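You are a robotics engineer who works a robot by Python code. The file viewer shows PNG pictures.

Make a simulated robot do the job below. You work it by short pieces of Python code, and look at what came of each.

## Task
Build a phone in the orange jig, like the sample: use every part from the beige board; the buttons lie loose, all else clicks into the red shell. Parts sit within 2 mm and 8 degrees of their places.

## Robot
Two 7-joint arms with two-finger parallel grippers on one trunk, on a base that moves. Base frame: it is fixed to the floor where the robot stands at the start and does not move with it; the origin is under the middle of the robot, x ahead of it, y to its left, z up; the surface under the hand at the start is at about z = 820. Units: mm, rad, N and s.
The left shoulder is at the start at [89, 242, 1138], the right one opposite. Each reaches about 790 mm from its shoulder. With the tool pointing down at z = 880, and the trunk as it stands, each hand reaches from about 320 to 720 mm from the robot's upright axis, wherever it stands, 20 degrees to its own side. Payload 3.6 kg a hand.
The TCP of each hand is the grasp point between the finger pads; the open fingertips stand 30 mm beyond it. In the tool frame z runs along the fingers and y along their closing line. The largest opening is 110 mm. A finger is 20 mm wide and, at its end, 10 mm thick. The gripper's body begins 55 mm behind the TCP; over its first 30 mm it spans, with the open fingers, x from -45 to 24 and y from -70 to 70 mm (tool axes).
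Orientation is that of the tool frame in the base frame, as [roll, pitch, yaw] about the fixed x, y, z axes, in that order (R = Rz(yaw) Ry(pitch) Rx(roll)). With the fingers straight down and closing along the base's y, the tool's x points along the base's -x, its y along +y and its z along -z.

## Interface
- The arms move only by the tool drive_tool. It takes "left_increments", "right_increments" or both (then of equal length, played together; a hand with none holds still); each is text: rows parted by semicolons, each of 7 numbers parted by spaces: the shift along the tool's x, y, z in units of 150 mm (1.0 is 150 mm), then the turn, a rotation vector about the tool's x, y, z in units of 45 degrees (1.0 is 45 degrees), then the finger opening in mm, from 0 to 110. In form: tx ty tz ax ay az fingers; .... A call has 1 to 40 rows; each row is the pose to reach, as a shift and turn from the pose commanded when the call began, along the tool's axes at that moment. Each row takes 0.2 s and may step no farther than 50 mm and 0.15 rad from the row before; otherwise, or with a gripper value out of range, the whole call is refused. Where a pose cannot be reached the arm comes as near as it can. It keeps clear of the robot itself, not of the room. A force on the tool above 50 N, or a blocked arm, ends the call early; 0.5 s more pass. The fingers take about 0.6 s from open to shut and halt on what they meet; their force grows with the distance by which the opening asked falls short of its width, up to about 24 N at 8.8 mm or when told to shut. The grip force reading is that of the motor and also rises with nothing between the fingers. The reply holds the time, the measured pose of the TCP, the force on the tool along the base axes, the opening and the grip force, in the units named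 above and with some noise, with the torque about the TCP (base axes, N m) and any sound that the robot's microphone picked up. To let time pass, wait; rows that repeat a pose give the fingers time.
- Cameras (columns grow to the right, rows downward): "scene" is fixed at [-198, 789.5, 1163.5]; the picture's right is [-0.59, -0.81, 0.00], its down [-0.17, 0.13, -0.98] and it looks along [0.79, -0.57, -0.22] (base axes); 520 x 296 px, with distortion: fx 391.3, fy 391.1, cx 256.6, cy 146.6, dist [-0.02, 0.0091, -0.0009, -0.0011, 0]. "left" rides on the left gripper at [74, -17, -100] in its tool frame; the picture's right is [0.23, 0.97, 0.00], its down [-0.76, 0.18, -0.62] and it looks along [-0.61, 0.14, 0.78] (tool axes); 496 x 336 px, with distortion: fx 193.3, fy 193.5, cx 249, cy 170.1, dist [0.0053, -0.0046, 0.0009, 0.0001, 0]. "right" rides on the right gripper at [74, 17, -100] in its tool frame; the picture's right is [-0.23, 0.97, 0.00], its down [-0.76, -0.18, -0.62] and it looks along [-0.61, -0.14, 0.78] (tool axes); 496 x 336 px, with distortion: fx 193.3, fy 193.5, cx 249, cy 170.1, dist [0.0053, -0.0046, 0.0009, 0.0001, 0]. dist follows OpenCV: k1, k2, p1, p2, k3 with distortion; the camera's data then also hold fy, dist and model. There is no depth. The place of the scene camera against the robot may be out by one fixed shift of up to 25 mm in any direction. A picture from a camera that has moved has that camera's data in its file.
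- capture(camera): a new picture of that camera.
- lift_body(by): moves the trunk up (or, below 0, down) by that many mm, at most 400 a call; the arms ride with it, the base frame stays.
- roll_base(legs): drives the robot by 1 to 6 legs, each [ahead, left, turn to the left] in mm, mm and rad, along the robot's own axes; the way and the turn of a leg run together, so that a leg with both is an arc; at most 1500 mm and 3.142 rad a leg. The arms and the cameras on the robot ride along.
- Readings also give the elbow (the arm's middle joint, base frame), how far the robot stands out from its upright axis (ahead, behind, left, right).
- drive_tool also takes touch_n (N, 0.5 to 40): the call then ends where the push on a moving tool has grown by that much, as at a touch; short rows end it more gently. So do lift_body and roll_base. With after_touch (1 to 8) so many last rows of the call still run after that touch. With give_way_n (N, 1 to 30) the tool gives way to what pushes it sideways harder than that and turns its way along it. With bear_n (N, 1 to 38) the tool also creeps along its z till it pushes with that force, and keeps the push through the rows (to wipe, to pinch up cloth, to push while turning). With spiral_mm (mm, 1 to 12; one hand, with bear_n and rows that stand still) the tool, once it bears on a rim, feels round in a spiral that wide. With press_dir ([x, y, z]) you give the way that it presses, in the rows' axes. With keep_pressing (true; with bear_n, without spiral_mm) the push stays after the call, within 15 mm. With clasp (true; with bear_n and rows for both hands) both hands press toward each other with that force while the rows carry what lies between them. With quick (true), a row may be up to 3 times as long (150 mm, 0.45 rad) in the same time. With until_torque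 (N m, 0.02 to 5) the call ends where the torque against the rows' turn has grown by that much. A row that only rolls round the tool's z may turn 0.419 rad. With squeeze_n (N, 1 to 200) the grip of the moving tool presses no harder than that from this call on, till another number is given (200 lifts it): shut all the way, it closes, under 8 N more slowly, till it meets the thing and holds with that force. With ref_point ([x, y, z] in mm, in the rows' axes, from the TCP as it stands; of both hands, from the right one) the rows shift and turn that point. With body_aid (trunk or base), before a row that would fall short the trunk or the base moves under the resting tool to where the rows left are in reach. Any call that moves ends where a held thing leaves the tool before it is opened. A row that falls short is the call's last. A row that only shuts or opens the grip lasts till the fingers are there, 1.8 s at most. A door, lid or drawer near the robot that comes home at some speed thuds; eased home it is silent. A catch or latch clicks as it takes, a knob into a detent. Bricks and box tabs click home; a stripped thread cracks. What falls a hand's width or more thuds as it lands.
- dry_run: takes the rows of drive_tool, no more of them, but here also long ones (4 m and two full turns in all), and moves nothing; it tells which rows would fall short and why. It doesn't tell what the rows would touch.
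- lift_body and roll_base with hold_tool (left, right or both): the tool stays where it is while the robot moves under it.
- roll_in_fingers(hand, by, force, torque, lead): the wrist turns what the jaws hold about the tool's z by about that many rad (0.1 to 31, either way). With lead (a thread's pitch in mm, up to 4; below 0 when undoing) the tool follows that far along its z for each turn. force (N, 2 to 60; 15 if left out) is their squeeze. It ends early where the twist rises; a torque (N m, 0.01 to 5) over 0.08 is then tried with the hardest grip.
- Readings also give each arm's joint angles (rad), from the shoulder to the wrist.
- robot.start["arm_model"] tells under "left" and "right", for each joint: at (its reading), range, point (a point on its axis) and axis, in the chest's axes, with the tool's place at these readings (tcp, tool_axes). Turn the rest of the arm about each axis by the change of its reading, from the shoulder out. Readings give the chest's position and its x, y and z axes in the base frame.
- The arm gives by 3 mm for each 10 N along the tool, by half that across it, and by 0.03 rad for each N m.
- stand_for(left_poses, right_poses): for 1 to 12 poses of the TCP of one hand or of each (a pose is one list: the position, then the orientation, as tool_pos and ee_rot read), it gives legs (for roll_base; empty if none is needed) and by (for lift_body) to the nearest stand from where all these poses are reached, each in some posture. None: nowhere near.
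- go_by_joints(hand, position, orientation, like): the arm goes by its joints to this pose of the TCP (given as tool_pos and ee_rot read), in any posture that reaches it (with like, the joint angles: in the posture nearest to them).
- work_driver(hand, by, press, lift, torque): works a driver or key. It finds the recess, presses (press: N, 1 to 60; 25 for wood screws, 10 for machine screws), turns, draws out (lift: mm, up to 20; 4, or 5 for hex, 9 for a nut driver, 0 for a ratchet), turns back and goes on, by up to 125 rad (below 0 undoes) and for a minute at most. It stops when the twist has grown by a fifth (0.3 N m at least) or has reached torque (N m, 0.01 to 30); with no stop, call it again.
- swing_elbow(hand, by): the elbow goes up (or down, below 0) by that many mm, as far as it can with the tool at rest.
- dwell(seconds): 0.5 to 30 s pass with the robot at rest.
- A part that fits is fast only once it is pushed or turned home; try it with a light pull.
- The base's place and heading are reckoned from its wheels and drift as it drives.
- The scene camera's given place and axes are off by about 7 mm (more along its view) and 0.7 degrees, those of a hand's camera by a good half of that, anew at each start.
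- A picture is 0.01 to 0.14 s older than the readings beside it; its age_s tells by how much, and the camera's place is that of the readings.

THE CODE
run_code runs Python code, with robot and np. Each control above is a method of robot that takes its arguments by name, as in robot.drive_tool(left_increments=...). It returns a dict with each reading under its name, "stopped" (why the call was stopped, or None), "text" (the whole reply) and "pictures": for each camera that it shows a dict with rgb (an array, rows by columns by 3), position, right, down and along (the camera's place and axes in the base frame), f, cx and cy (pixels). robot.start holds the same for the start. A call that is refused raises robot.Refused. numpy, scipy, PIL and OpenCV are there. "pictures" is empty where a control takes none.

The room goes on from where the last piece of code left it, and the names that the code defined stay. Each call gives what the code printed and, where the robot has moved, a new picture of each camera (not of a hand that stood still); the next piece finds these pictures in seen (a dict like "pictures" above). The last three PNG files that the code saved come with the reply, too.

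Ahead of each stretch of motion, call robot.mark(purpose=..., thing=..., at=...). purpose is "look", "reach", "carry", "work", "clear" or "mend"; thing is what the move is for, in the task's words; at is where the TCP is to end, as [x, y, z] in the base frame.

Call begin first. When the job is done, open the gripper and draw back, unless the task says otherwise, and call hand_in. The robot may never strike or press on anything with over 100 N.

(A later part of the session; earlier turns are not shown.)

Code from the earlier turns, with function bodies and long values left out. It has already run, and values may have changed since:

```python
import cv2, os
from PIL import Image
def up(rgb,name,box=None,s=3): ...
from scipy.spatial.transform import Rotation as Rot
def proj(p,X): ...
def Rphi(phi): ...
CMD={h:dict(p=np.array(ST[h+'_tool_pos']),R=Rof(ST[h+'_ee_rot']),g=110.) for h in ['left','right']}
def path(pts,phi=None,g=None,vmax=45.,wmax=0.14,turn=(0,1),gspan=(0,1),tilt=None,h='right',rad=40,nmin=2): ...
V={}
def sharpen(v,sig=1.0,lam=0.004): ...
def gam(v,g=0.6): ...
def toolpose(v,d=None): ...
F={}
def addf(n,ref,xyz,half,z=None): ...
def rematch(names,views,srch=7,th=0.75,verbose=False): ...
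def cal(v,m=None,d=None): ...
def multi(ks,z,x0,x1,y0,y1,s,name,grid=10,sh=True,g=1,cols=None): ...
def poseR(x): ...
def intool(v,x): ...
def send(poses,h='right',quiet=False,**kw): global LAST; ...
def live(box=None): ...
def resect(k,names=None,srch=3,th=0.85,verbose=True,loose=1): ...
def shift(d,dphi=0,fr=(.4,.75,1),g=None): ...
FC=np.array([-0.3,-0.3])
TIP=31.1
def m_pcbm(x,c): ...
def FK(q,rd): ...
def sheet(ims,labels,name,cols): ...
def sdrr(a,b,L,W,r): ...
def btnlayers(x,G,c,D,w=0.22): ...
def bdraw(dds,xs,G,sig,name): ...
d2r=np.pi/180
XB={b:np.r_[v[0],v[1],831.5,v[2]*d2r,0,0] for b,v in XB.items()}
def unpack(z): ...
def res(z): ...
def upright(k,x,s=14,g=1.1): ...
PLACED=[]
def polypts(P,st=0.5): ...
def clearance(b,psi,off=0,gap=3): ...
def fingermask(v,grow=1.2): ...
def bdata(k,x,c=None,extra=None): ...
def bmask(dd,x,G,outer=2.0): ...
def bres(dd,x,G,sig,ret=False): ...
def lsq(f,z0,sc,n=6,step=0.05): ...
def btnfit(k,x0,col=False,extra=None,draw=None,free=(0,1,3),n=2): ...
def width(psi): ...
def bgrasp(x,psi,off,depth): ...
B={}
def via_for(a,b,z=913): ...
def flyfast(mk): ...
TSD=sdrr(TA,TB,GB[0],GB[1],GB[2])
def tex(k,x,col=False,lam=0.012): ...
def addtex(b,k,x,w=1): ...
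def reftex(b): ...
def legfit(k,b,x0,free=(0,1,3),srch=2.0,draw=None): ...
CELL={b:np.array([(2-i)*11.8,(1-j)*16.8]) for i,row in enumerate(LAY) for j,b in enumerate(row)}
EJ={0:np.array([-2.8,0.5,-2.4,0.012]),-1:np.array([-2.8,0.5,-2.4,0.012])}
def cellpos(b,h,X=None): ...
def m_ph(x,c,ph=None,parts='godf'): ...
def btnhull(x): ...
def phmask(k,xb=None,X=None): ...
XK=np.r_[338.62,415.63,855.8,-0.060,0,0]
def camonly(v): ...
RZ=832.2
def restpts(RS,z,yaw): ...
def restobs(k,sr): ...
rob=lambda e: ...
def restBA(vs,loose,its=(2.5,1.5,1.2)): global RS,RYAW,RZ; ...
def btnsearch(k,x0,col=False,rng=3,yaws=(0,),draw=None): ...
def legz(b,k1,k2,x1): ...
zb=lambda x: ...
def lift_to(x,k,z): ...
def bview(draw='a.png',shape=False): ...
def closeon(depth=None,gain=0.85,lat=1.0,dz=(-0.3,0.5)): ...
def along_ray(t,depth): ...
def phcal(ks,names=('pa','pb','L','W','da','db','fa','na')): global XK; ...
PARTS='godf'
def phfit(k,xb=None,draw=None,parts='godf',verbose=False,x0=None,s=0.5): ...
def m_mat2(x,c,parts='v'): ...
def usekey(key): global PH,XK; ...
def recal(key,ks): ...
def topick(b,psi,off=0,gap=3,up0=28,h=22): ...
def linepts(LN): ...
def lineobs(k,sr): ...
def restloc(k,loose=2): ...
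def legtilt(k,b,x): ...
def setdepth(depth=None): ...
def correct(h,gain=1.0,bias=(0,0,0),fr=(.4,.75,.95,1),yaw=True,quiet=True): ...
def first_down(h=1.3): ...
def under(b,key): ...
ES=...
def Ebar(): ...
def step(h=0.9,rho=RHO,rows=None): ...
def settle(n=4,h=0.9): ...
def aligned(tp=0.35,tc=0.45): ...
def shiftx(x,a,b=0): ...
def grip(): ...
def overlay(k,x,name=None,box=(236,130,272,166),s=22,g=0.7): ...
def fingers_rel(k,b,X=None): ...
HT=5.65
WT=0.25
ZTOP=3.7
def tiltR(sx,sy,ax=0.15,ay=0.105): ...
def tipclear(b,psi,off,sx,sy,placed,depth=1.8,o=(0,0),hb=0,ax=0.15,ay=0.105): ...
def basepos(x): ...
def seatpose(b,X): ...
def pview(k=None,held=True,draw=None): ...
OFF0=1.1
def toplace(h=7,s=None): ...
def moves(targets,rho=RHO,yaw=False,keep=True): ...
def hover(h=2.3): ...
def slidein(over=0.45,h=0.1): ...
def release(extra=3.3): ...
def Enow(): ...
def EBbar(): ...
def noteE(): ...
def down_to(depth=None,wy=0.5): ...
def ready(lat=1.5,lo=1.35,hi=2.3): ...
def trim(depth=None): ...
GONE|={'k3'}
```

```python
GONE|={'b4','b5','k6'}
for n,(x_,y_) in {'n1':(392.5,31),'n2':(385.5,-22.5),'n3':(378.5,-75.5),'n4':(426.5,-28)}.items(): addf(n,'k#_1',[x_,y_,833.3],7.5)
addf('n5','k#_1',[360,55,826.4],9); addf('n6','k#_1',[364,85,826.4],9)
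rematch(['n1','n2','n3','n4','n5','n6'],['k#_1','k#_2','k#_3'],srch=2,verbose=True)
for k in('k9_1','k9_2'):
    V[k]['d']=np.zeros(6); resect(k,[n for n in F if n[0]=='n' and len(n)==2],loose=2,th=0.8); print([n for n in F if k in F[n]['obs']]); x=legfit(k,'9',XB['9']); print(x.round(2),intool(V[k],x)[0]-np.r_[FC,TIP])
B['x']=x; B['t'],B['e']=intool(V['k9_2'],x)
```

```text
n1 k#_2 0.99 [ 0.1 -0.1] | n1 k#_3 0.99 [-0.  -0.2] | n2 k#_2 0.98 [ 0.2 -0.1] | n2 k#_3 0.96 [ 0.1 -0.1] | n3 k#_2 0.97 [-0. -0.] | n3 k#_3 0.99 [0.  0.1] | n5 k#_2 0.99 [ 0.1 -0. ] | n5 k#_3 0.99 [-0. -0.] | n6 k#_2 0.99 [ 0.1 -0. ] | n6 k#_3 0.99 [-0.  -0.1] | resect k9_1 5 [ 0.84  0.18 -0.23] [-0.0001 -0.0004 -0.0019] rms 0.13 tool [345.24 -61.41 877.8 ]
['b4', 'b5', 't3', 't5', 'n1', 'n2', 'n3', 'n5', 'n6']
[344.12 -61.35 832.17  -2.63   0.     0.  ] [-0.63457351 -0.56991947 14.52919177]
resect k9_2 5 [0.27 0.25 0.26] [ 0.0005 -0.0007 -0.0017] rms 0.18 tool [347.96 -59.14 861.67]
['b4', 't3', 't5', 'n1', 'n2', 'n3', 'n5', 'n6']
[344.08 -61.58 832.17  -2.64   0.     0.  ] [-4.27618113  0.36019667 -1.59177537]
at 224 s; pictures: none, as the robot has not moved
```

```python
GONE|={'t3','t5'}
v=grip()
```

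```text
t=224.3 pos [346.5, -60.4, 860.4] cmd [351.9 -58.4 861. ] phi -150.8 zaxis [ 0.0015 -0.0067] F [-0.9, -0.3, 0.0] M [0.0, 0.03, 0.0] open 12.5 grip 5.0 q [1.36, 1.56, -1.55, 2.45, -2.35, 1.6, 0.05]
    ['right_mean force: [0.24, -0.26, -0.08]']
resect k9_3 5 [0.9  0.29 0.53] [ 0.0007 -0.001  -0.0028] rms 0.16 tool [347.66 -59.94 861.04]
  ncc 0.95 9 [343.16 -62.13 832.17  -2.58] was [344.08 -61.58 832.17  -2.64] | in tool [-4.68 -0.15 -2.22] yaw err 0.053 E [-4.2 -1.6  0. ]
tool moved [-0.3  -0.81 -0.63] along-pad change -0.40 (same depth -0.79) tilt before -0.035 after -0.071
at 224 s; pictures: scene, right, a.png, b.png
```

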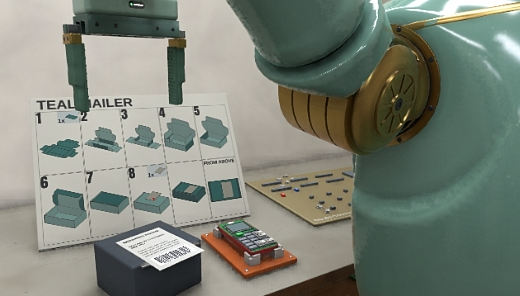

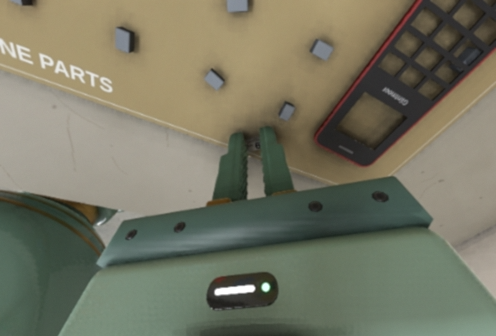

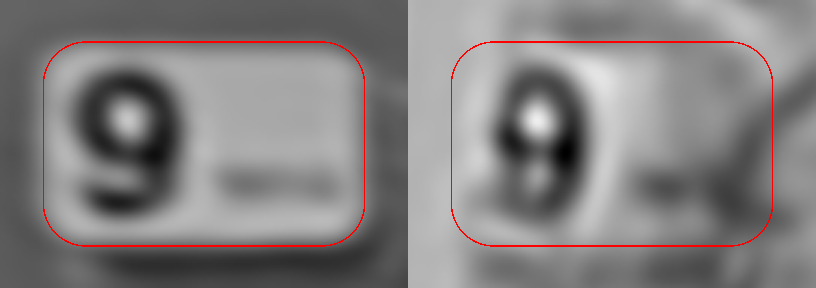

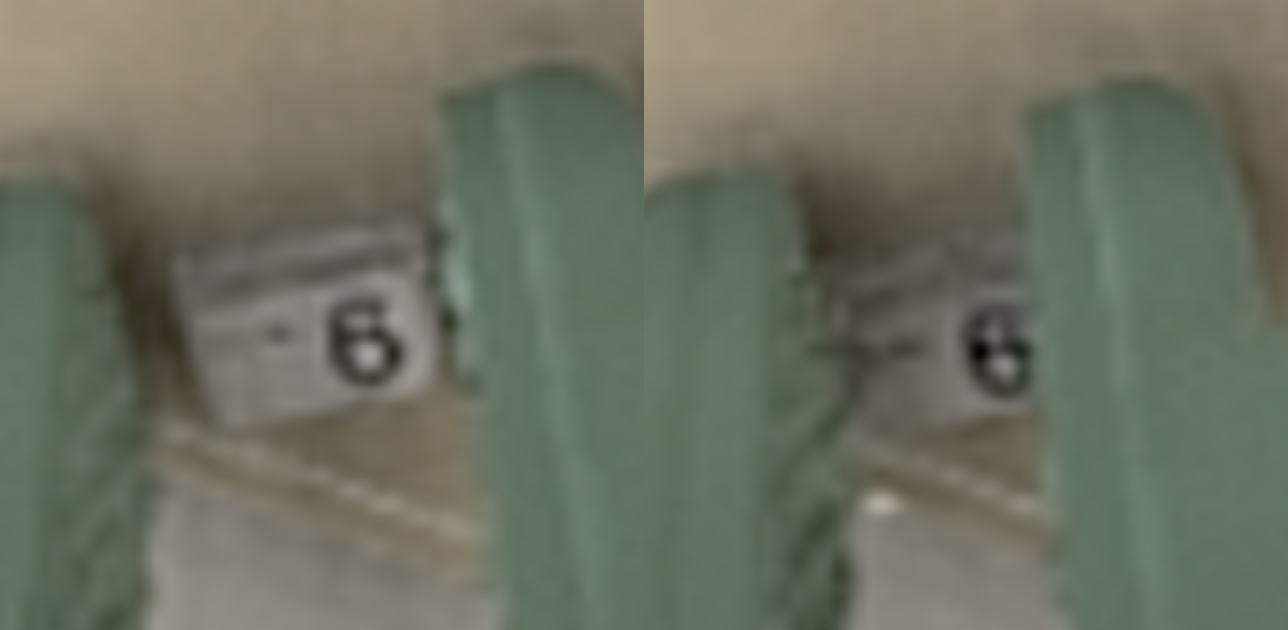

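```python
robot.mark(purpose='look',thing='button 9',at=(CMD['right']['p']-[0,0,1.8]).round(1).tolist())
z0=toolpose(V[B['k']])[0][2]; keep=(B['k'],B['t'].copy(),B['e'].copy(),B['x'].copy())
r=send(shift([0,0,-1.8],fr=(.6,1,1,1)))
v=bview(); print('tool sank %.2f'%(z0-toolpose(v)[0][2]),'ray change %.2f'%(along_ray(B['t'],2.22)[0]-keep[1][0]))
```

```text
t=225.2 pos [347.3, -60.2, 859.7] cmd [351.9 -58.4 859.2] phi -150.8 zaxis [ 0.0015 -0.0067] F [0.0, 0.2, 1.9] M [0.0, 0.02, 0.01] open 12.6 grip 5.0 q [1.36, 1.56, -1.56, 2.45, -2.35, 1.6, 0.05]
    ['right_mean force: [-0.16, -0.22, 1.68]']
resect k9_4 5 [ 1.72  0.5  -0.06] [ 0.0001 -0.001  -0.0024] rms 0.16 tool [347.98 -59.9  860.25]
  ncc 0.94 9 [343.9  -61.97 832.17  -2.59] was [344.08 -61.58 832.17  -2.64] | in tool [-4.24 -0.07 -3.01] yaw err 0.043 E [-3.9 -1.5  1. ]
tool sank 0.79 ray change -0.04
at 225 s; pictures: scene, a.png
```

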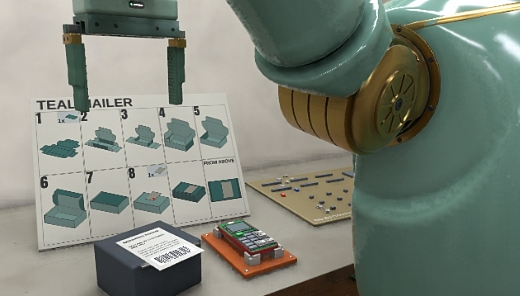

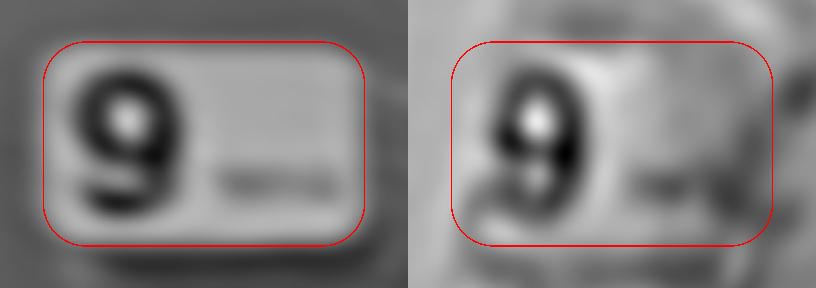

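```python
_tx=np.linspace(-10,10,41); _ty=np.linspace(0,10,21); _TX,_TY=[a.ravel() for a in np.meshgrid(_tx,_ty)]
def rnd(u,r): u=np.clip(u,0,r); return r-np.sqrt(r*r-u*u)
_TZ=rnd(np.abs(_TX)-8,2)+rnd(_TY-7.5,2.5)
def hbmin(b,psi,off,s,a,placed,depth,o):
    """lowest height of the key's base over the wall tops that the fingertips allow"""
    T=tiltR(s[0],s[1],*a); top=np.r_[CELL[b]+o,WT]+T@[0,0,HT]; R=T@Rphi(psi); g=width(psi)/2-0.5
    P=np.vstack([np.c_[_TX-off,sg*(g+_TY),depth-_TZ] for sg in(1,-1)])@R.T+top
    z=np.where((np.abs(P[:,0])<30.2)&(np.abs(P[:,1])<25.8),WT,np.where((P[:,0]>40)&(np.abs(P[:,1])<23),0.6,-1.2))
    for p in placed:
        if np.abs(CELL[p]-CELL[b]).max()<35: z=np.where(sdrr(P[:,0]-CELL[p][0],P[:,1]-CELL[p][1],8.7,13.6,1.5)<0,ZTOP,z)
    return (z-P[:,2]).max()
def plan(b,psi,off,placed,depth=3.1,ss=((1,1),(1,-1),(-1,1),(-1,-1))):
    best=None
    for s in ss:
        s=np.array(s)
        for ax in(0.10,0.13,0.16,0.19):
            for ay in(0.07,0.10,0.13):
                hw=-min(ax*4.1-ay*7.45,ay*6.65-ax*4.9,0)
                hb=max(hbmin(b,psi,off,s,(ax,ay),placed,depth,-OFF0*s),hbmin(b,psi,off,s,(ax,ay),placed,depth,0.3*s),hw)
                cd=min(ax*4.9+ay*7.45-hb,1.7); sc=cd-0.5*(ax+ay)
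                if best is None or sc>best[0]: best=(sc,round(cd,2),round(hb,2),tuple(int(u) for u in s),(ax,ay))
    return best[1:]
print('9',plan('9',0,-4.24,PLACED,3.0))
A_=-np.pi/2
for order in (['END','1','8','5','4','2','OK','7','*'],['END','8','5','2','OK','1','4','7','*'],['END','OK','2','1','5','4','8','7','*']):
    pl=PLACED+['9']; print(order)
    for b in order:
        opts={'1':[(A_,-7)],'4':[(0,-5)],'5':[(A_,0),(A_,4)],'*':[(A_,0),(A_,2),(A_,-2)]}.get(b,[(A_,-5),(A_,0),(A_,5),(0,-5),(0,5)])
        print('  ',b,[(('A' if p else 'B'),o,)+tuple(float(u) if not isinstance(u,tuple) else u for u in plan(b,p,o,pl)[:3]) for p,o in opts if clearance(b,p,o,gap=2.2)>-0.5]); pl=pl+[b]
```

```text
9 (np.float64(1.52), np.float64(0.37), (1, -1), (0.19, 0.13))
['END', '1', '8', '5', '4', '2', 'OK', '7', '*']
   END [('A', -5, 1.7, 0.19, (1, -1)), ('A', 0, 1.38, 0.29, (1, -1)), ('A', 5, 1.7, 0.19, (1, 1)), ('B', -5, 1.41, 0.49, (1, 1)), ('B', 5, 1.7, 0.19, (-1, 1))]
   1 [('A', -7, 1.7, 0.19, (-1, -1))]
   8 [('A', -5, 1.7, 0.19, (1, -1)), ('A', 0, 0.88, 0.87, (1, 1)), ('A', 5, 0.63, 0.83, (1, 1)), ('B', -5, 1.41, 0.49, (1, 1)), ('B', 5, 1.58, 0.32, (-1, 1))]
   5 [('A', 0, -0.15, 1.46, (1, -1)), ('A', 4, 0.63, 0.83, (1, 1))]
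   4 [('B', -5, 1.58, 0.32, (1, 1))]
   2 [('A', -5, 0.63, 0.83, (1, -1)), ('A', 0, -0.15, 1.46, (1, -1)), ('A', 5, 0.63, 0.83, (1, 1)), ('B', -5, -1.03, 2.48, (1, 1)), ('B', 5, -1.03, 2.48, (-1, 1))]
   OK [('A', -5, 1.35, 0.55, (1, -1)), ('A', 0, 1.15, 0.53, (1, -1)), ('A', 5, 1.35, 0.55, (1, 1))]
   7 [('A', -5, 1.7, 0.19, (-1, -1)), ('A', 0, 0.88, 0.87, (-1, 1)), ('A', 5, 0.63, 0.83, (-1, 1)), ('B', -5, 1.58, 0.32, (1, 1)), ('B', 5, 1.41, 0.49, (-1, 1))]
   * [('A', 0, 1.38, 0.29, (-1, 1))]
['END', '8', '5', '2', 'OK', '1', '4', '7', '*']
   END [('A', -5, 1.7, 0.19, (1, -1)), ('A', 0, 1.38, 0.29, (1, -1)), ('A', 5, 1.7, 0.19, (1, 1)), ('B', -5, 1.41, 0.49, (1, 1)), ('B', 5, 1.7, 0.19, (-1, 1))]
   8 [('A', -5, 1.7, 0.19, (1, -1)), ('A', 0, 0.88, 0.87, (1, 1)), ('A', 5, 0.63, 0.83, (1, 1)), ('B', -5, 1.41, 0.49, (1, 1)), ('B', 5, 1.58, 0.32, (-1, 1))]
   5 [('A', 0, 0.88, 0.87, (1, 1)), ('A', 4, 0.63, 0.83, (1, 1))]
   2 [('A', -5, 0.63, 0.83, (1, -1)), ('A', 0, -0.15, 1.46, (1, -1)), ('A', 5, 0.63, 0.83, (1, 1)), ('B', -5, 1.41, 0.49, (1, 1)), ('B', 5, 0.68, 1.0, (-1, 1))]
   OK [('A', -5, 1.35, 0.55, (1, -1)), ('A', 0, 1.15, 0.53, (1, -1)), ('A', 5, 1.35, 0.55, (1, 1))]
   1 [('A', -7, 1.7, 0.19, (-1, -1))]
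   4 [('B', -5, 1.58, 0.32, (1, 1))]
   7 [('A', -5, 1.7, 0.19, (-1, -1)), ('A', 0, 0.88, 0.87, (-1, 1)), ('A', 5, 0.63, 0.83, (-1, 1)), ('B', -5, 1.58, 0.32, (1, 1)), ('B', 5, 1.41, 0.49, (-1, 1))]
   * [('A', 0, 1.38, 0.29, (-1, 1))]
['END', 'OK', '2', '1', '5', '4', '8', '7', '*']
   END [('A', -5, 1.7, 0.19, (1, -1)), ('A', 0, 1.38, 0.29, (1, -1)), ('A', 5, 1.7, 0.19, (1, 1)), ('B', -5, 1.41, 0.49, (1, 1)), ('B', 5, 1.7, 0.19, (-1, 1))]
   OK [('A', -5, 1.35, 0.55, (1, -1)), ('A', 0, 1.15, 0.53, (1, -1)), ('A', 5, 1.35, 0.55, (1, 1))]
   2 [('A', -5, 1.7, 0.19, (-1, -1)), ('A', 0, 0.88, 0.87, (-1, 1)), ('A', 5, 0.63, 0.83, (-1, 1)), ('B', -5, 1.58, 0.32, (1, 1)), ('B', 5, 0.68, 1.0, (-1, 1))]
   1 [('A', -7, 1.7, 0.19, (-1, -1))]
   5 [('A', 0, 0.88, 0.87, (-1, 1)), ('A', 4, 0.63, 0.83, (-1, 1))]
   4 [('B', -5, 1.58, 0.32, (1, 1))]
   8 [('A', -5, -0.97, 2.43, (1, -1)), ('A', 0, -1.55, 2.56, (1, 1)), ('A', 5, -0.97, 2.43, (1, 1)), ('B', -5, 1.41, 0.49, (1, 1)), ('B', 5, 0.68, 1.0, (-1, 1))]
   7 [('A', -5, 1.7, 0.19, (-1, -1)), ('A', 0, 0.88, 0.87, (-1, 1)), ('A', 5, 0.63, 0.83, (-1, 1)), ('B', -5, 1.58, 0.32, (1, 1)), ('B', 5, 1.41, 0.49, (-1, 1))]
   * [('A', 0, 1.38, 0.29, (-1, 1))]
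at 225 s; pictures: none, as the robot has not moved
```

```python
import itertools, functools
rem=['END','1','8','5','4','2','OK','7','*']; base=PLACED+['9']
OPT={}
for b in rem:
    for psi in (A_,0):
        for off in(-7,-5,-3,0,3,5):
            # pick clearance: fixed things, and each loose neighbour by itself
            keep=PLACED[:]; PLACED[:]=[o for o in XB if o!=b]; c0=clearance(b,psi,off,gap=2.3); blockers=[]
            for o in rem:
                if o!=b:
                    PLACED[:]=[u for u in XB if u not in(b,o)]
                    if clearance(b,psi,off,gap=2.3)<min(c0,1.5)-1e-6: blockers.append(o)
            PLACED[:]=keep
            if c0<1.2 and not(b=='*' and psi==A_ and c0>-0.6): continue
            for s in((1,1),(1,-1),(-1,1),(-1,-1)):
                for a in((0.19,0.13),(0.16,0.10)):
                    s_=np.array(s); f=lambda pl:max(hbmin(b,psi,off,s_,a,pl,3.1,-OFF0*s_),hbmin(b,psi,off,s_,a,pl,3.1,0.3*s_))
                    h0=max(f(base),-min(a[0]*4.1-a[1]*7.45,a[1]*6.65-a[0]*4.9,0)); top=a[0]*4.9+a[1]*7.45
                    if top-h0<0.7: continue
                    OPT.setdefault(b,[]).append((psi,off,s,a,top,h0,{o:f([o]) for o in rem if o!=b and np.abs(CELL[o]-CELL[b]).max()<25},blockers,c0))
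@functools.lru_cache(None)
def bestopt(b,done):
    best=(-9,None)
    for psi,off,s,a,top,h0,hn,bl,c0 in OPT[b]:
        if any(o not in done for o in bl): continue
        cd=min(top-max([h0]+[h for o,h in hn.items() if o in done]),1.55); sc=cd-0.02*abs(off)-(0.3 if abs(off)>6 else 0)+0.01*min(c0,5)
        if sc>best[0]: best=(sc,(b,'A' if psi else 'B',off,s,a,round(float(cd),2),round(float(c0),1)))
    return best
@functools.lru_cache(None)
def dp(done):
    if len(done)==len(rem): return 0,()
    out=[]
    for b in rem:
        if b in done: continue
        sc,o=bestopt(b,done); r_,seq=dp(done|{b}); out.append((r_-(1.6-sc)**2,(o,)+seq))
    return max(out,key=lambda z:z[0])
sc,seq=dp(frozenset()); print(sc)
for o in seq: print(o)
print({b:round(XB[b][3]/d2r) for b in rem})
```

```text
-0.3669882173466307
('OK', 'A', 0, (1, -1), (0.19, 0.13), 1.55, 6.8)
('END', 'A', 3, (1, 1), (0.19, 0.13), 1.55, 20.5)
('2', 'A', -3, (-1, -1), (0.19, 0.13), 1.55, 26.2)
('1', 'A', -7, (-1, -1), (0.19, 0.13), 1.55, 1.7)
('8', 'A', -3, (1, -1), (0.19, 0.13), 1.55, 4.1)
('5', 'B', -5, (1, 1), (0.19, 0.13), 1.41, 2.9)
('4', 'B', -5, (1, 1), (0.19, 0.13), 1.55, 2.6)
('7', 'A', -3, (-1, -1), (0.19, 0.13), 1.55, 7.2)
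('*', 'A', 0, (-1, 1), (0.19, 0.13), 1.39, -0.3)
{'END': 72, '1': -58, '8': -83, '5': -129, '4': -181, '2': -16, 'OK': -98, '7': -70, '*': -148}
at 225 s; pictures: none, as the robot has not moved
```

```python
import inspect
def toplace(h=7,ss=((1,1),(1,-1),(-1,1),(-1,-1))):
    b=B['b']; key=int(round(B['psi']/(np.pi/2))); B['key']=key; usekey(key); E=EJ[key].copy(); E[:3]=np.mean(ES[key][-20:],0); B['hold']=B['k']; B['th']=B['t'].copy(); B['eh']=B['e'].copy()
    B['eh'][0]=-B['psi']+0.3*((B['eh'][0]+B['psi']+np.pi)%(2*np.pi)-np.pi); B['eh'][1:]=0; off=B['t'][0]-FC[0]
    cd,hb,s,a=plan(b,B['psi'],off,PLACED,B['depth'],ss); print('corner depth',cd,'hb',hb,'s',s,'slopes',a); B.update(s=np.array(s),a=a,hb=hb,hc=a[0]*4.9+a[1]*7.45)
    RK=poseR(XK); T=RK@tiltR(*B['s'],*a)@RK.T; ph=XK[3]+B['psi']
    top=XK[:3]+RK@np.r_[CELL[b]-OFF0*B['s'],WT+h]+T@[0,0,HT]; pt=top-T@Rphi(ph)@B['t']-E[:3]; p=CMD['right']['p']
    robot.mark(purpose='carry',thing='button '+b,at=(pt+E[:3]-[0,0,h]).round(1).tolist())
    pts=[p+[0,0,38]]+via_for(p,pt,z=915)+[pt+[0,0,20],pt]
    r=flyfast(lambda w:path(pts,phi=ph-E[3],turn=(0.08,0.9),wmax=w,rad=45,tilt=Rot.from_matrix(T).as_rotvec()))
    return pview(draw='a.png')
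setdepth(3.0)
print({k:(len(v),np.mean(v[-20:],0).round(2)) for k,v in ES.items()})
v=toplace()
up(gam(sharpen(v,0.8,0.008),0.8)['rgb'],'b.png',s=4,box=(130,40,380,240))
```

```text
depth 3.00 in tool [-4.25 -0.07 -3.  ]
{0: (13, array([-1.29, -0.01, -1.82])), -1: (6, array([-1.76, -0.54, -1.79])), -2: (4, array([-1.53, -2.05, -1.57]))}
corner depth 1.53 hb 0.37 s (1, -1) slopes (0.19, 0.13)
t=230.2 pos [322.9, 395.4, 899.1] cmd [327.6 396.6 898.7] phi -3.4 zaxis [-0.1783  0.129 ] F [-0.3, -0.3, 0.3] M [0.02, 0.01, 0.01] open 12.6 grip 5.1 q [1.66, -0.01, -1.66, 1.77, -2.02, 1.58, -1.66]
q9_5 base offset [-2.27  1.2   9.5 ] yaw 0.025 tilt -0.04 | ncc 0.93 slip [0.07 0.02] | mat [ 0.19 -0.37  0.13 -0.  ] E [-2.4   0.45  0.71 -0.  ] F [-0.3, -0.3, 0.3]
at 230 s; pictures: scene, right, a.png, s.png, b.png
```

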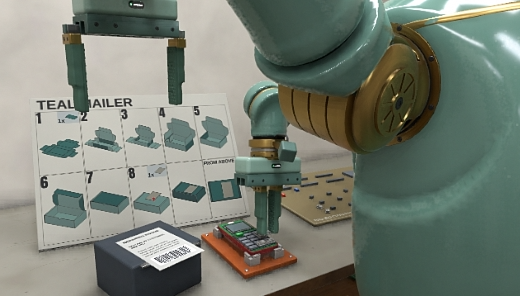

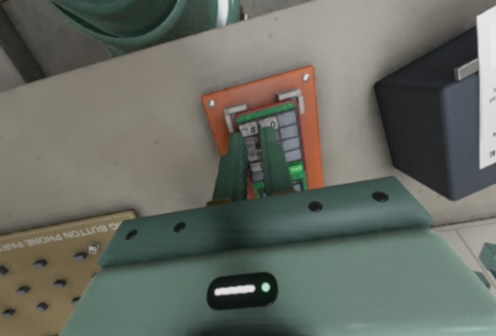

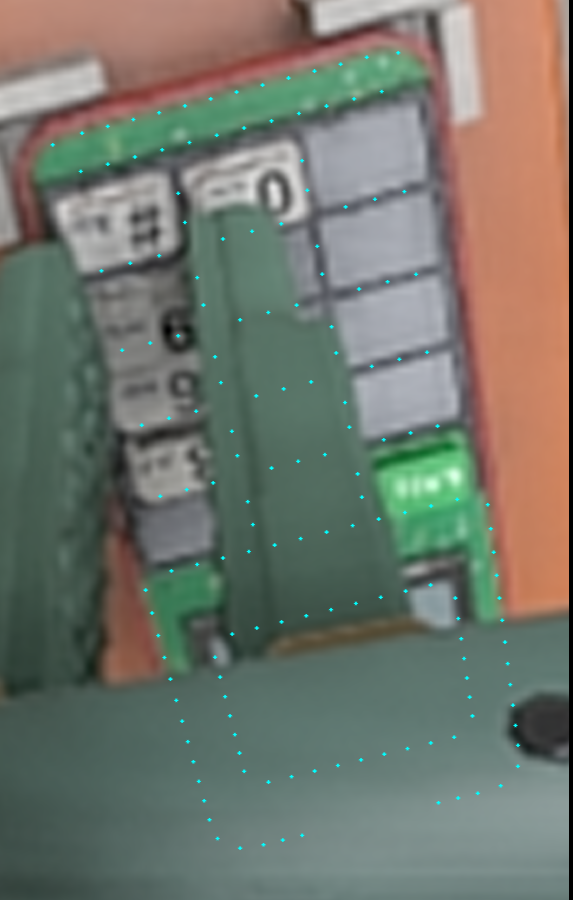

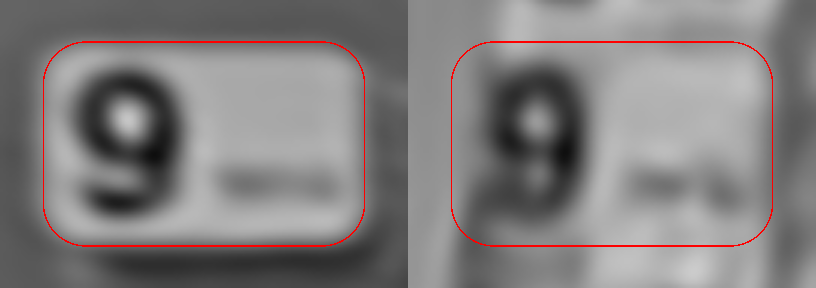

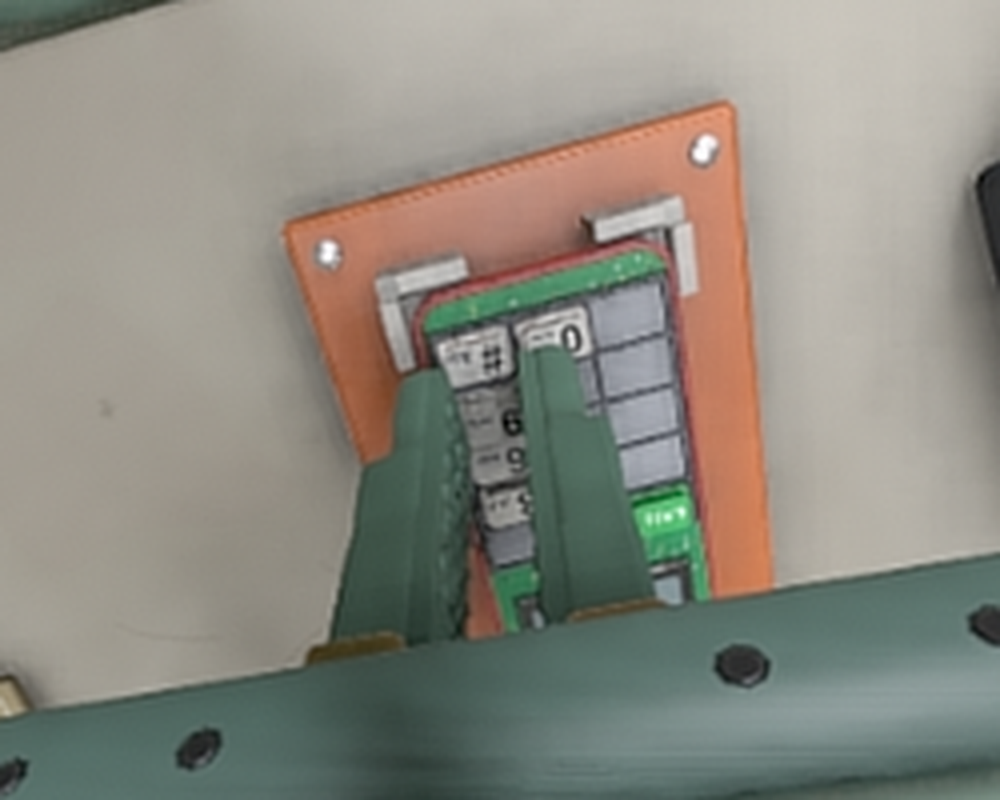

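```python
v=hover(B['hc']+0.7)
```

```text
move [ 0.46  0.04 -5.51] turn -0.025
q9_6 base offset [-0.86  1.75  3.35] yaw -0.002 tilt -0.04 | ncc 0.92 slip [0.07 0.03] | mat [ 0.15 -0.3   0.14  0.  ] E [-1.49  0.78  0.07 -0.01] F [0.8, -1.2, -0.1]
at 231 s; pictures: scene, right, s.png
```

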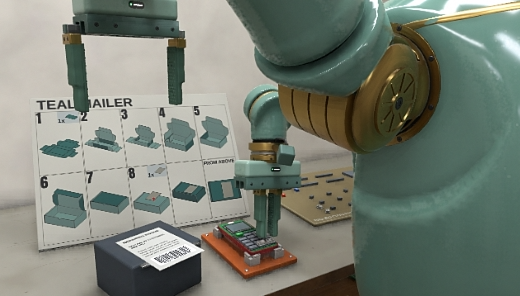

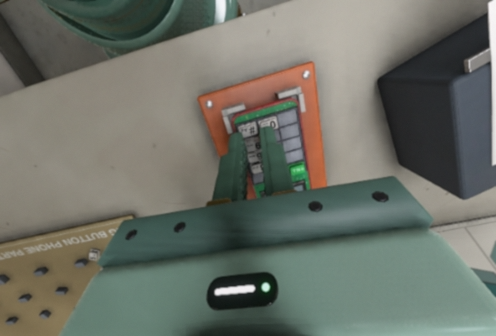

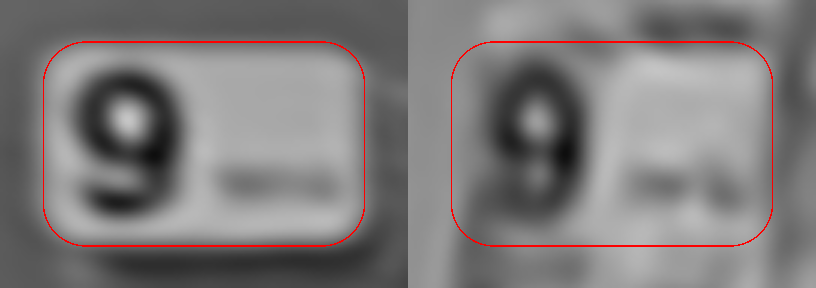

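```python
B['Es']+= [B['E'][:3]]*6
v=slidein(0.45,B['hb']+0.1)
```

```text
move [ 1.14 -2.13 -2.73] turn 0.000
q9_7 base offset [ 0.19 -0.11 -0.42] yaw 0.001 tilt -0.04 | ncc 0.92 slip [0.07 0.04] | mat [ 0.29 -0.76  0.14 -0.  ] E [-1.7   0.99 -0.98 -0.  ] F [-0.6, 0.7, 0.7]
at 232 s; pictures: scene, right, s.png
```

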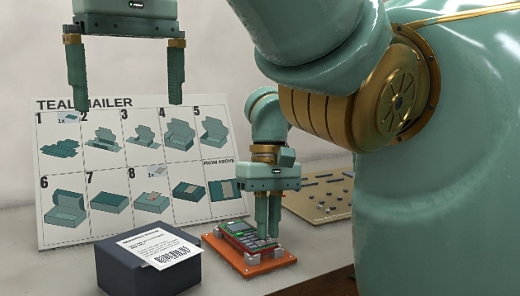

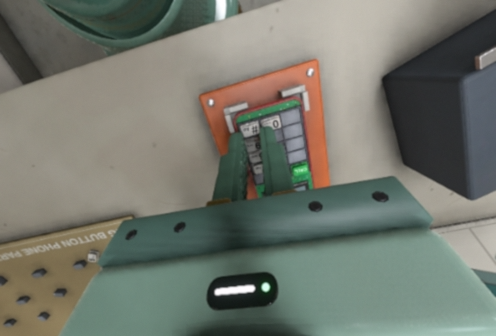

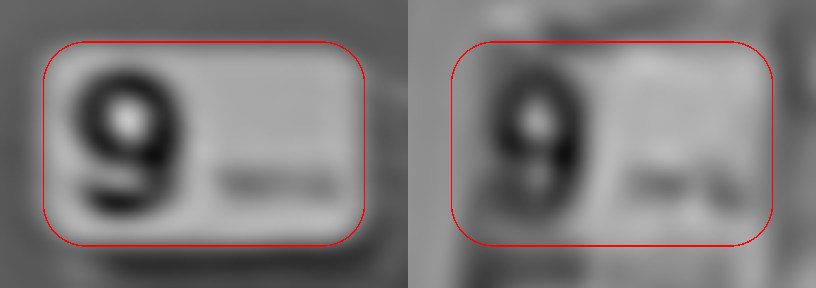

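```python
v=release()
```

```text
t=232.4 pos [325.4, 394.8, 889.6] cmd [329.2 394.5 890.5] phi -4.8 zaxis [-0.1757  0.1356] F [-0.9, -0.1, -0.1] M [0.01, -0.05, 0.01] open 16.5 grip 0.0 q [1.64, -0.0, -1.67, 1.77, -2.04, 1.56, -1.64]
    ['right_mean force: [0.13, 0.47, 0.7]']
q9_8 base offset [ 0.2  -0.17 -2.2 ] yaw -0.007 tilt -0.05 | ncc 0.94  | mat [ 0.3  -0.72  0.12 -0.  ] E [-1.28  1.11 -1.21 -0.  ] F [-0.9, -0.1, -0.1]
at 232 s; pictures: scene, right, s.png, b.png
```

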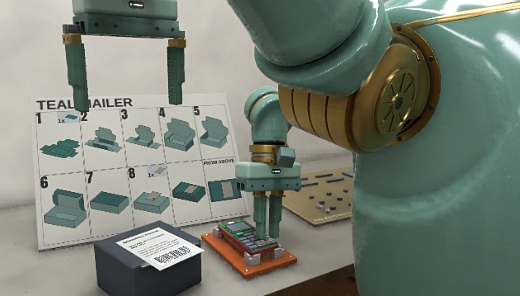

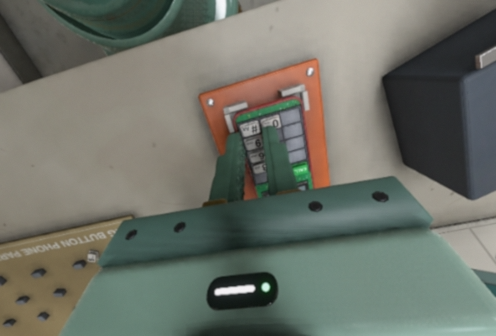

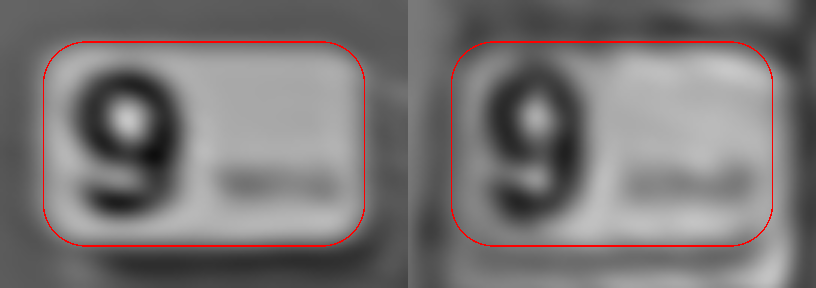

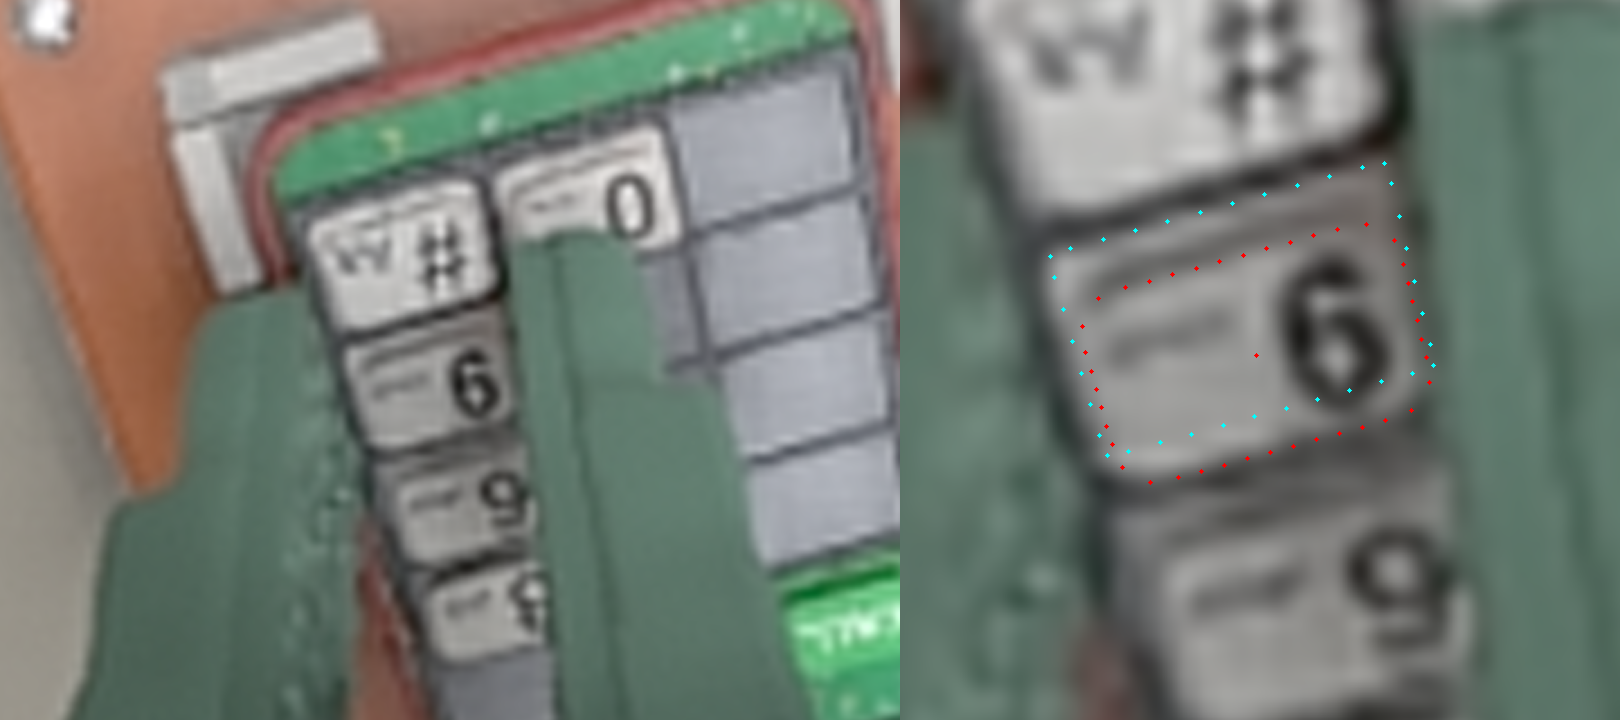

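```python
PLACED.append('9')
def checkall(k,X=None,keys=None):
    X=B['X'] if X is None else X; out={}
    for b in (keys or PLACED):
        try:
            x=legfit(k,b,seatpose(b,X),srch=2.0); o=poseR(X).T@(x[:3]-X[:3])-np.r_[CELL[b],ZTOP]; out[b]=o
            print('  %4s'%b,o[:2].round(2),'yaw %.3f ncc %.2f'%(x[3]-X[3],legfit.ncc))
        except Exception as e: print('  %4s'%b,'hidden')
    return out
checkall('q9_8'); checkall('q9_5',X=phfit('q9_5',None,None,PARTS,s=0.8),keys=['#','0','6','3','CALL'])
print(live((-300,300)) if False else '')
print([n for n in ['ok','end','k_a','k_b','k_c','k_d','k2','k4','k5','k8','k9'] if n in GONE])
```

```text
# [-0.01 -0.01] yaw 0.005 ncc 0.95
     0 [0.14 0.21] yaw -0.095 ncc 0.94
     6 [ 0.04 -0.07] yaw -0.005 ncc 0.91
  CALL [-0.06  3.51] yaw -0.064 ncc 0.66
     3 [-0.46  0.12] yaw 0.024 ncc 0.91
     9 [ 0.2  -0.17] yaw -0.007 ncc 0.94
     # [-0.02 -0.12] yaw -0.013 ncc 0.94
     0 [0.08 0.17] yaw -0.106 ncc 0.93
     6 [-0.08 -0.09] yaw -0.042 ncc 0.92
     3 [-0.48  0.21] yaw 0.011 ncc 0.84
  CALL [-0.27  3.38] yaw -0.033 ncc 0.69

['k_d']
at 232 s; pictures: none, as the robot has not moved
```

```python
X=B['X']; ims=[]
for b in ['CALL','0','3']:
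    x=seatpose(b,X); uv=proj(cal('q9_8'),x[:3]); ims.append(overlay('q9_8',x,box=tuple(np.r_[uv-16,uv+16].round()),s=16))
Image.fromarray(np.hstack(ims)).save('a.png')
legfit('q9_8','CALL',seatpose('CALL',X),srch=0.5,draw='s.png'); print(legfit.ncc)
print([n for n in F if n not in GONE]); print({n:F[n]['X'].round(0) for n in F if n not in GONE and F[n]['X'][1]<300})
```

```text
Traceback (most recent call last):
  File "code201", line 5, in <module>
    legfit('q9_8','CALL',seatpose('CALL',X),srch=0.5,draw='s.png'); print(legfit.ncc)
    ~~~~~~^^^^^^^^^^^^^^^^^^^^^^^^^^^^^^^^^^^^^^^^^^^^^^^^^^^^^^^^
  File "code122", line 31, in legfit
    x=best[1]; free=list(free); sc=np.array([.3,.3,.3,.03,.03,.03])[free]
      ~~~~^^^
TypeError: 'NoneType' object is not subscriptable
at 232 s; pictures: a.png
```

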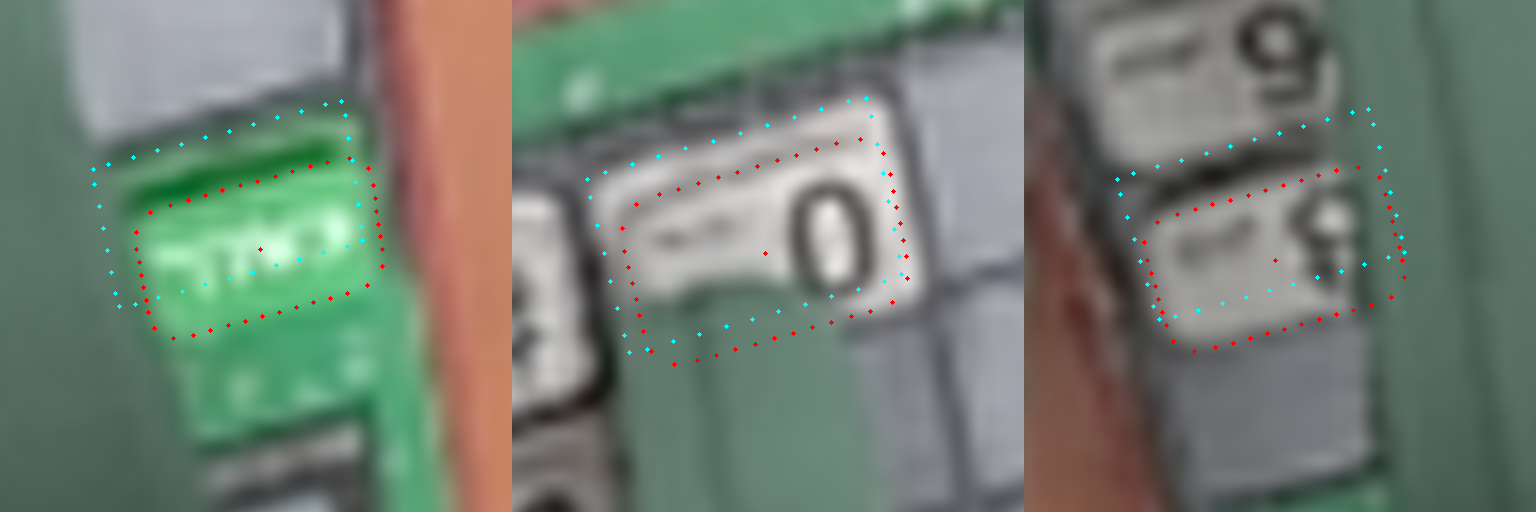

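```python
print({n:F[n]['X'].round(0).tolist() for n in F if n not in GONE and F[n]['X'][1]<300})
for b,psi,off in (('OK',-np.pi/2,0),('END',-np.pi/2,3),('2',-np.pi/2,-3)):
    print(b,plan(b,psi,off,PLACED),clearance(b,psi,off,2.5).round(1),np.degrees(XB[b][3]+psi).round())
```

```text
{'b1': [434.0, 26.0, 833.0], 'b2': [393.0, 31.0, 833.0], 'b3': [427.0, -28.0, 834.0], 'ok': [553.0, 121.0, 832.0], 'end': [543.0, 177.0, 831.0], 'k_a': [595.0, 134.0, 834.0], 'k_b': [619.0, 97.0, 832.0], 'k_c': [649.0, 102.0, 832.0], 'corner1': [685.0, 186.0, 825.0], 'b6': [406.0, 141.0, 831.0], 'k8': [429.0, 160.0, 832.0], 'k5': [400.0, 162.0, 832.0], 't1': [376.0, 142.0, 826.0], 't2': [382.0, 176.0, 826.0], 't4': [387.0, 203.0, 826.0], 't6': [371.0, 121.0, 826.0], 't7': [374.0, 148.0, 826.0], 'barA1': [551.0, -51.0, 832.0], 'barA2': [559.0, 3.0, 831.0], 'barB1': [604.0, -58.0, 831.0], 'barC1': [615.0, 33.0, 831.0], 'barC2': [622.0, 82.0, 833.0], 'pad1': [510.0, -180.0, 832.0], 'pad2': [586.0, -191.0, 832.0], 'k4': [630.0, 65.0, 834.0], 'k2': [664.0, 64.0, 834.0], 'pad3': [553.0, -105.0, 834.0], 'barD': [629.0, 119.0, 829.0], 'n1': [392.0, 31.0, 833.0], 'n2': [386.0, -22.0, 833.0], 'n3': [378.0, -76.0, 833.0], 'n4': [426.0, -28.0, 833.0], 'n5': [360.0, 55.0, 826.0], 'n6': [364.0, 85.0, 826.0]}
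OK (1.7, 0.19, (1, -1), (0.19, 0.13)) 6.8 -188.0
END (np.float64(1.64), np.float64(0.26), (1, 1), (0.19, 0.13)) 20.5 -18.0
2 (np.float64(1.62), np.float64(0.28), (-1, -1), (0.19, 0.13)) 12.2 -106.0
at 232 s; pictures: none, as the robot has not moved
```

```python
v=topick('OK',-np.pi/2,0,gap=3)
```

```text
t=238.1 pos [553.9, 123.1, 882.9] cmd [557.6 123.3 882.9] phi 171.5 zaxis [-0.0004 -0.0096] F [0.1, 1.0, 0.8] M [0.0, 0.01, 0.03] open 15.1 grip 0.0 q [1.44, 0.65, -1.33, 1.64, -2.49, 2.01, 0.55]
restloc kOK_1 [47] [-0.34 -1.32 -0.1 ] [-0.0013  0.0006  0.0004] sd [0.09 0.11 0.1 ] tool [553.27 121.8  882.77]
  ncc 0.92 OK [553.92 122.51 832.48  -1.69] was [553.81 122.29 832.48  -1.72] | in tool [ 0.79 -1.06 19.18] yaw err 0.026 E [-4.3 -1.5 -0.1]
at 238 s; pictures: scene, right, a.png, b.png
```

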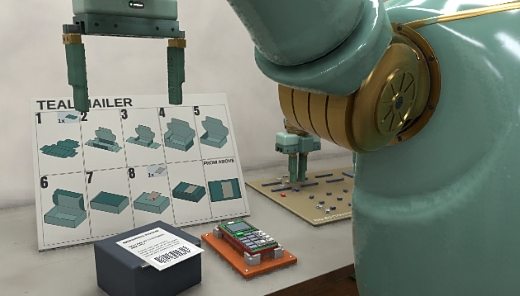

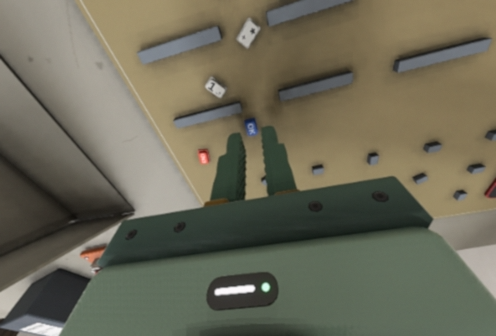

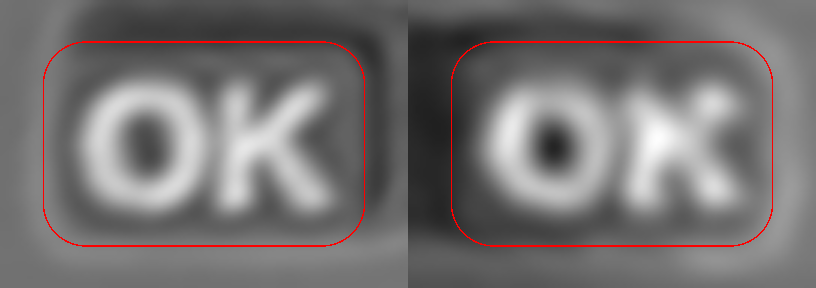

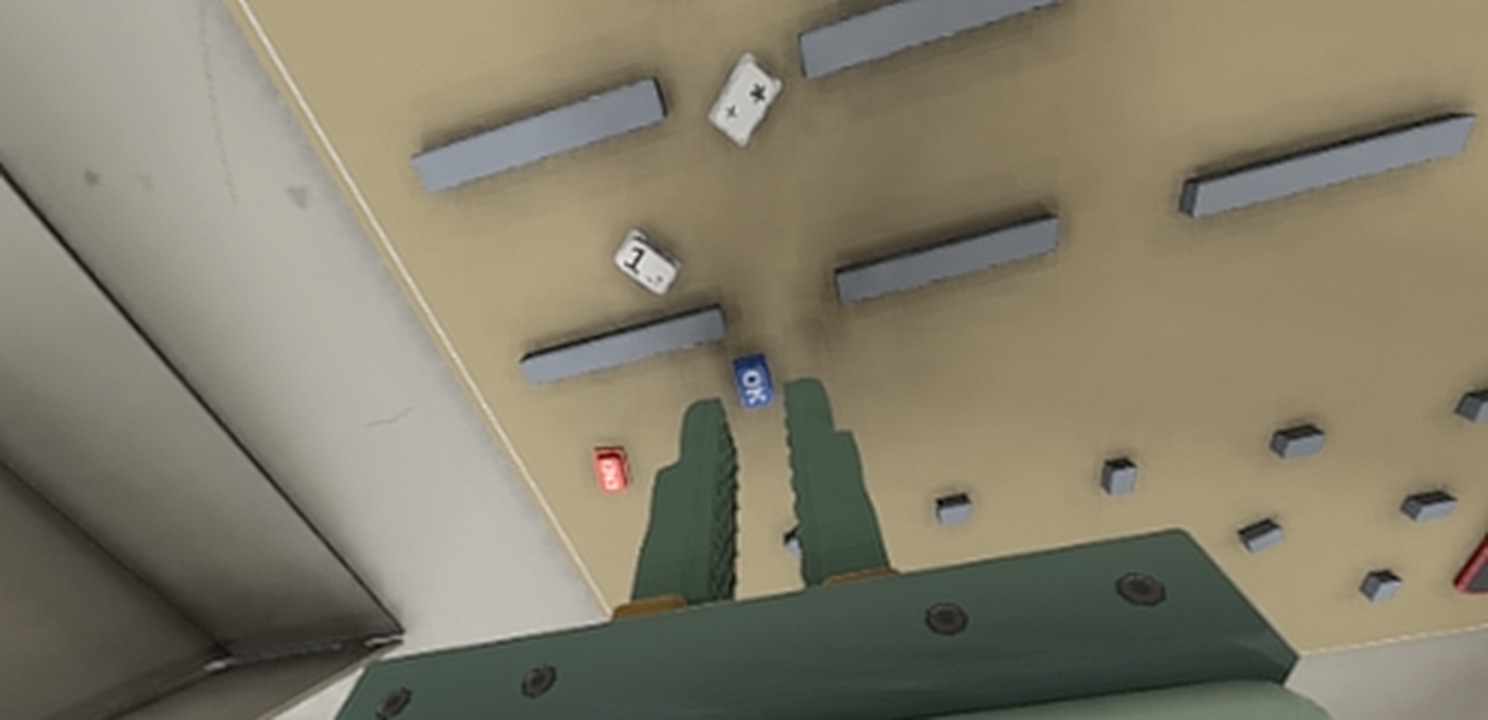

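```python
v=down_to()
print('ready',ready())
ims=[]
for k in ('kOK_1','kOK_2'):
    x=btnsearch(k,XB['END'],True); print(k,x[:4].round(2),'rms %.2f'%btnfit.rms)
    T,ok=tex(k,x,True); mm=(TSD<-0.7)&ok; T=(T-T[mm].mean())/T[mm].std()
    ims.append(cv2.resize(np.clip(140+45*T[::-1,::-1],0,255).astype(np.uint8),None,fx=3,fy=3,interpolation=cv2.INTER_CUBIC))
T=reftex('END')[0]; ims.append(cv2.resize(np.clip(140+45*T[::-1,::-1],0,255).astype(np.uint8),None,fx=3,fy=3,interpolation=cv2.INTER_CUBIC))
Image.fromarray(np.hstack(ims)).save('b.png')
```

```text
restloc kOK_2 [51] [ 0.19 -0.39 -0.37] [-0.0015  0.0017  0.0026] sd [0.05 0.11 0.08] tool [554.   121.79 860.66]
  ncc 0.93 OK [553.85 122.54 832.48  -1.7 ] was [553.92 122.51 832.48  -1.71] | in tool [ 0.02 -0.75 -2.93] yaw err 0.005 E [-4.2 -1.8 -0.5]
F [-0.3, -0.8, -0.4] None
ready False
kOK_1 [542.11 178.21 832.46   1.2 ] rms 1.15
kOK_2 [542.14 178.07 832.46   1.22] rms 1.19
at 239 s; pictures: scene, right, a.png, b.png
```

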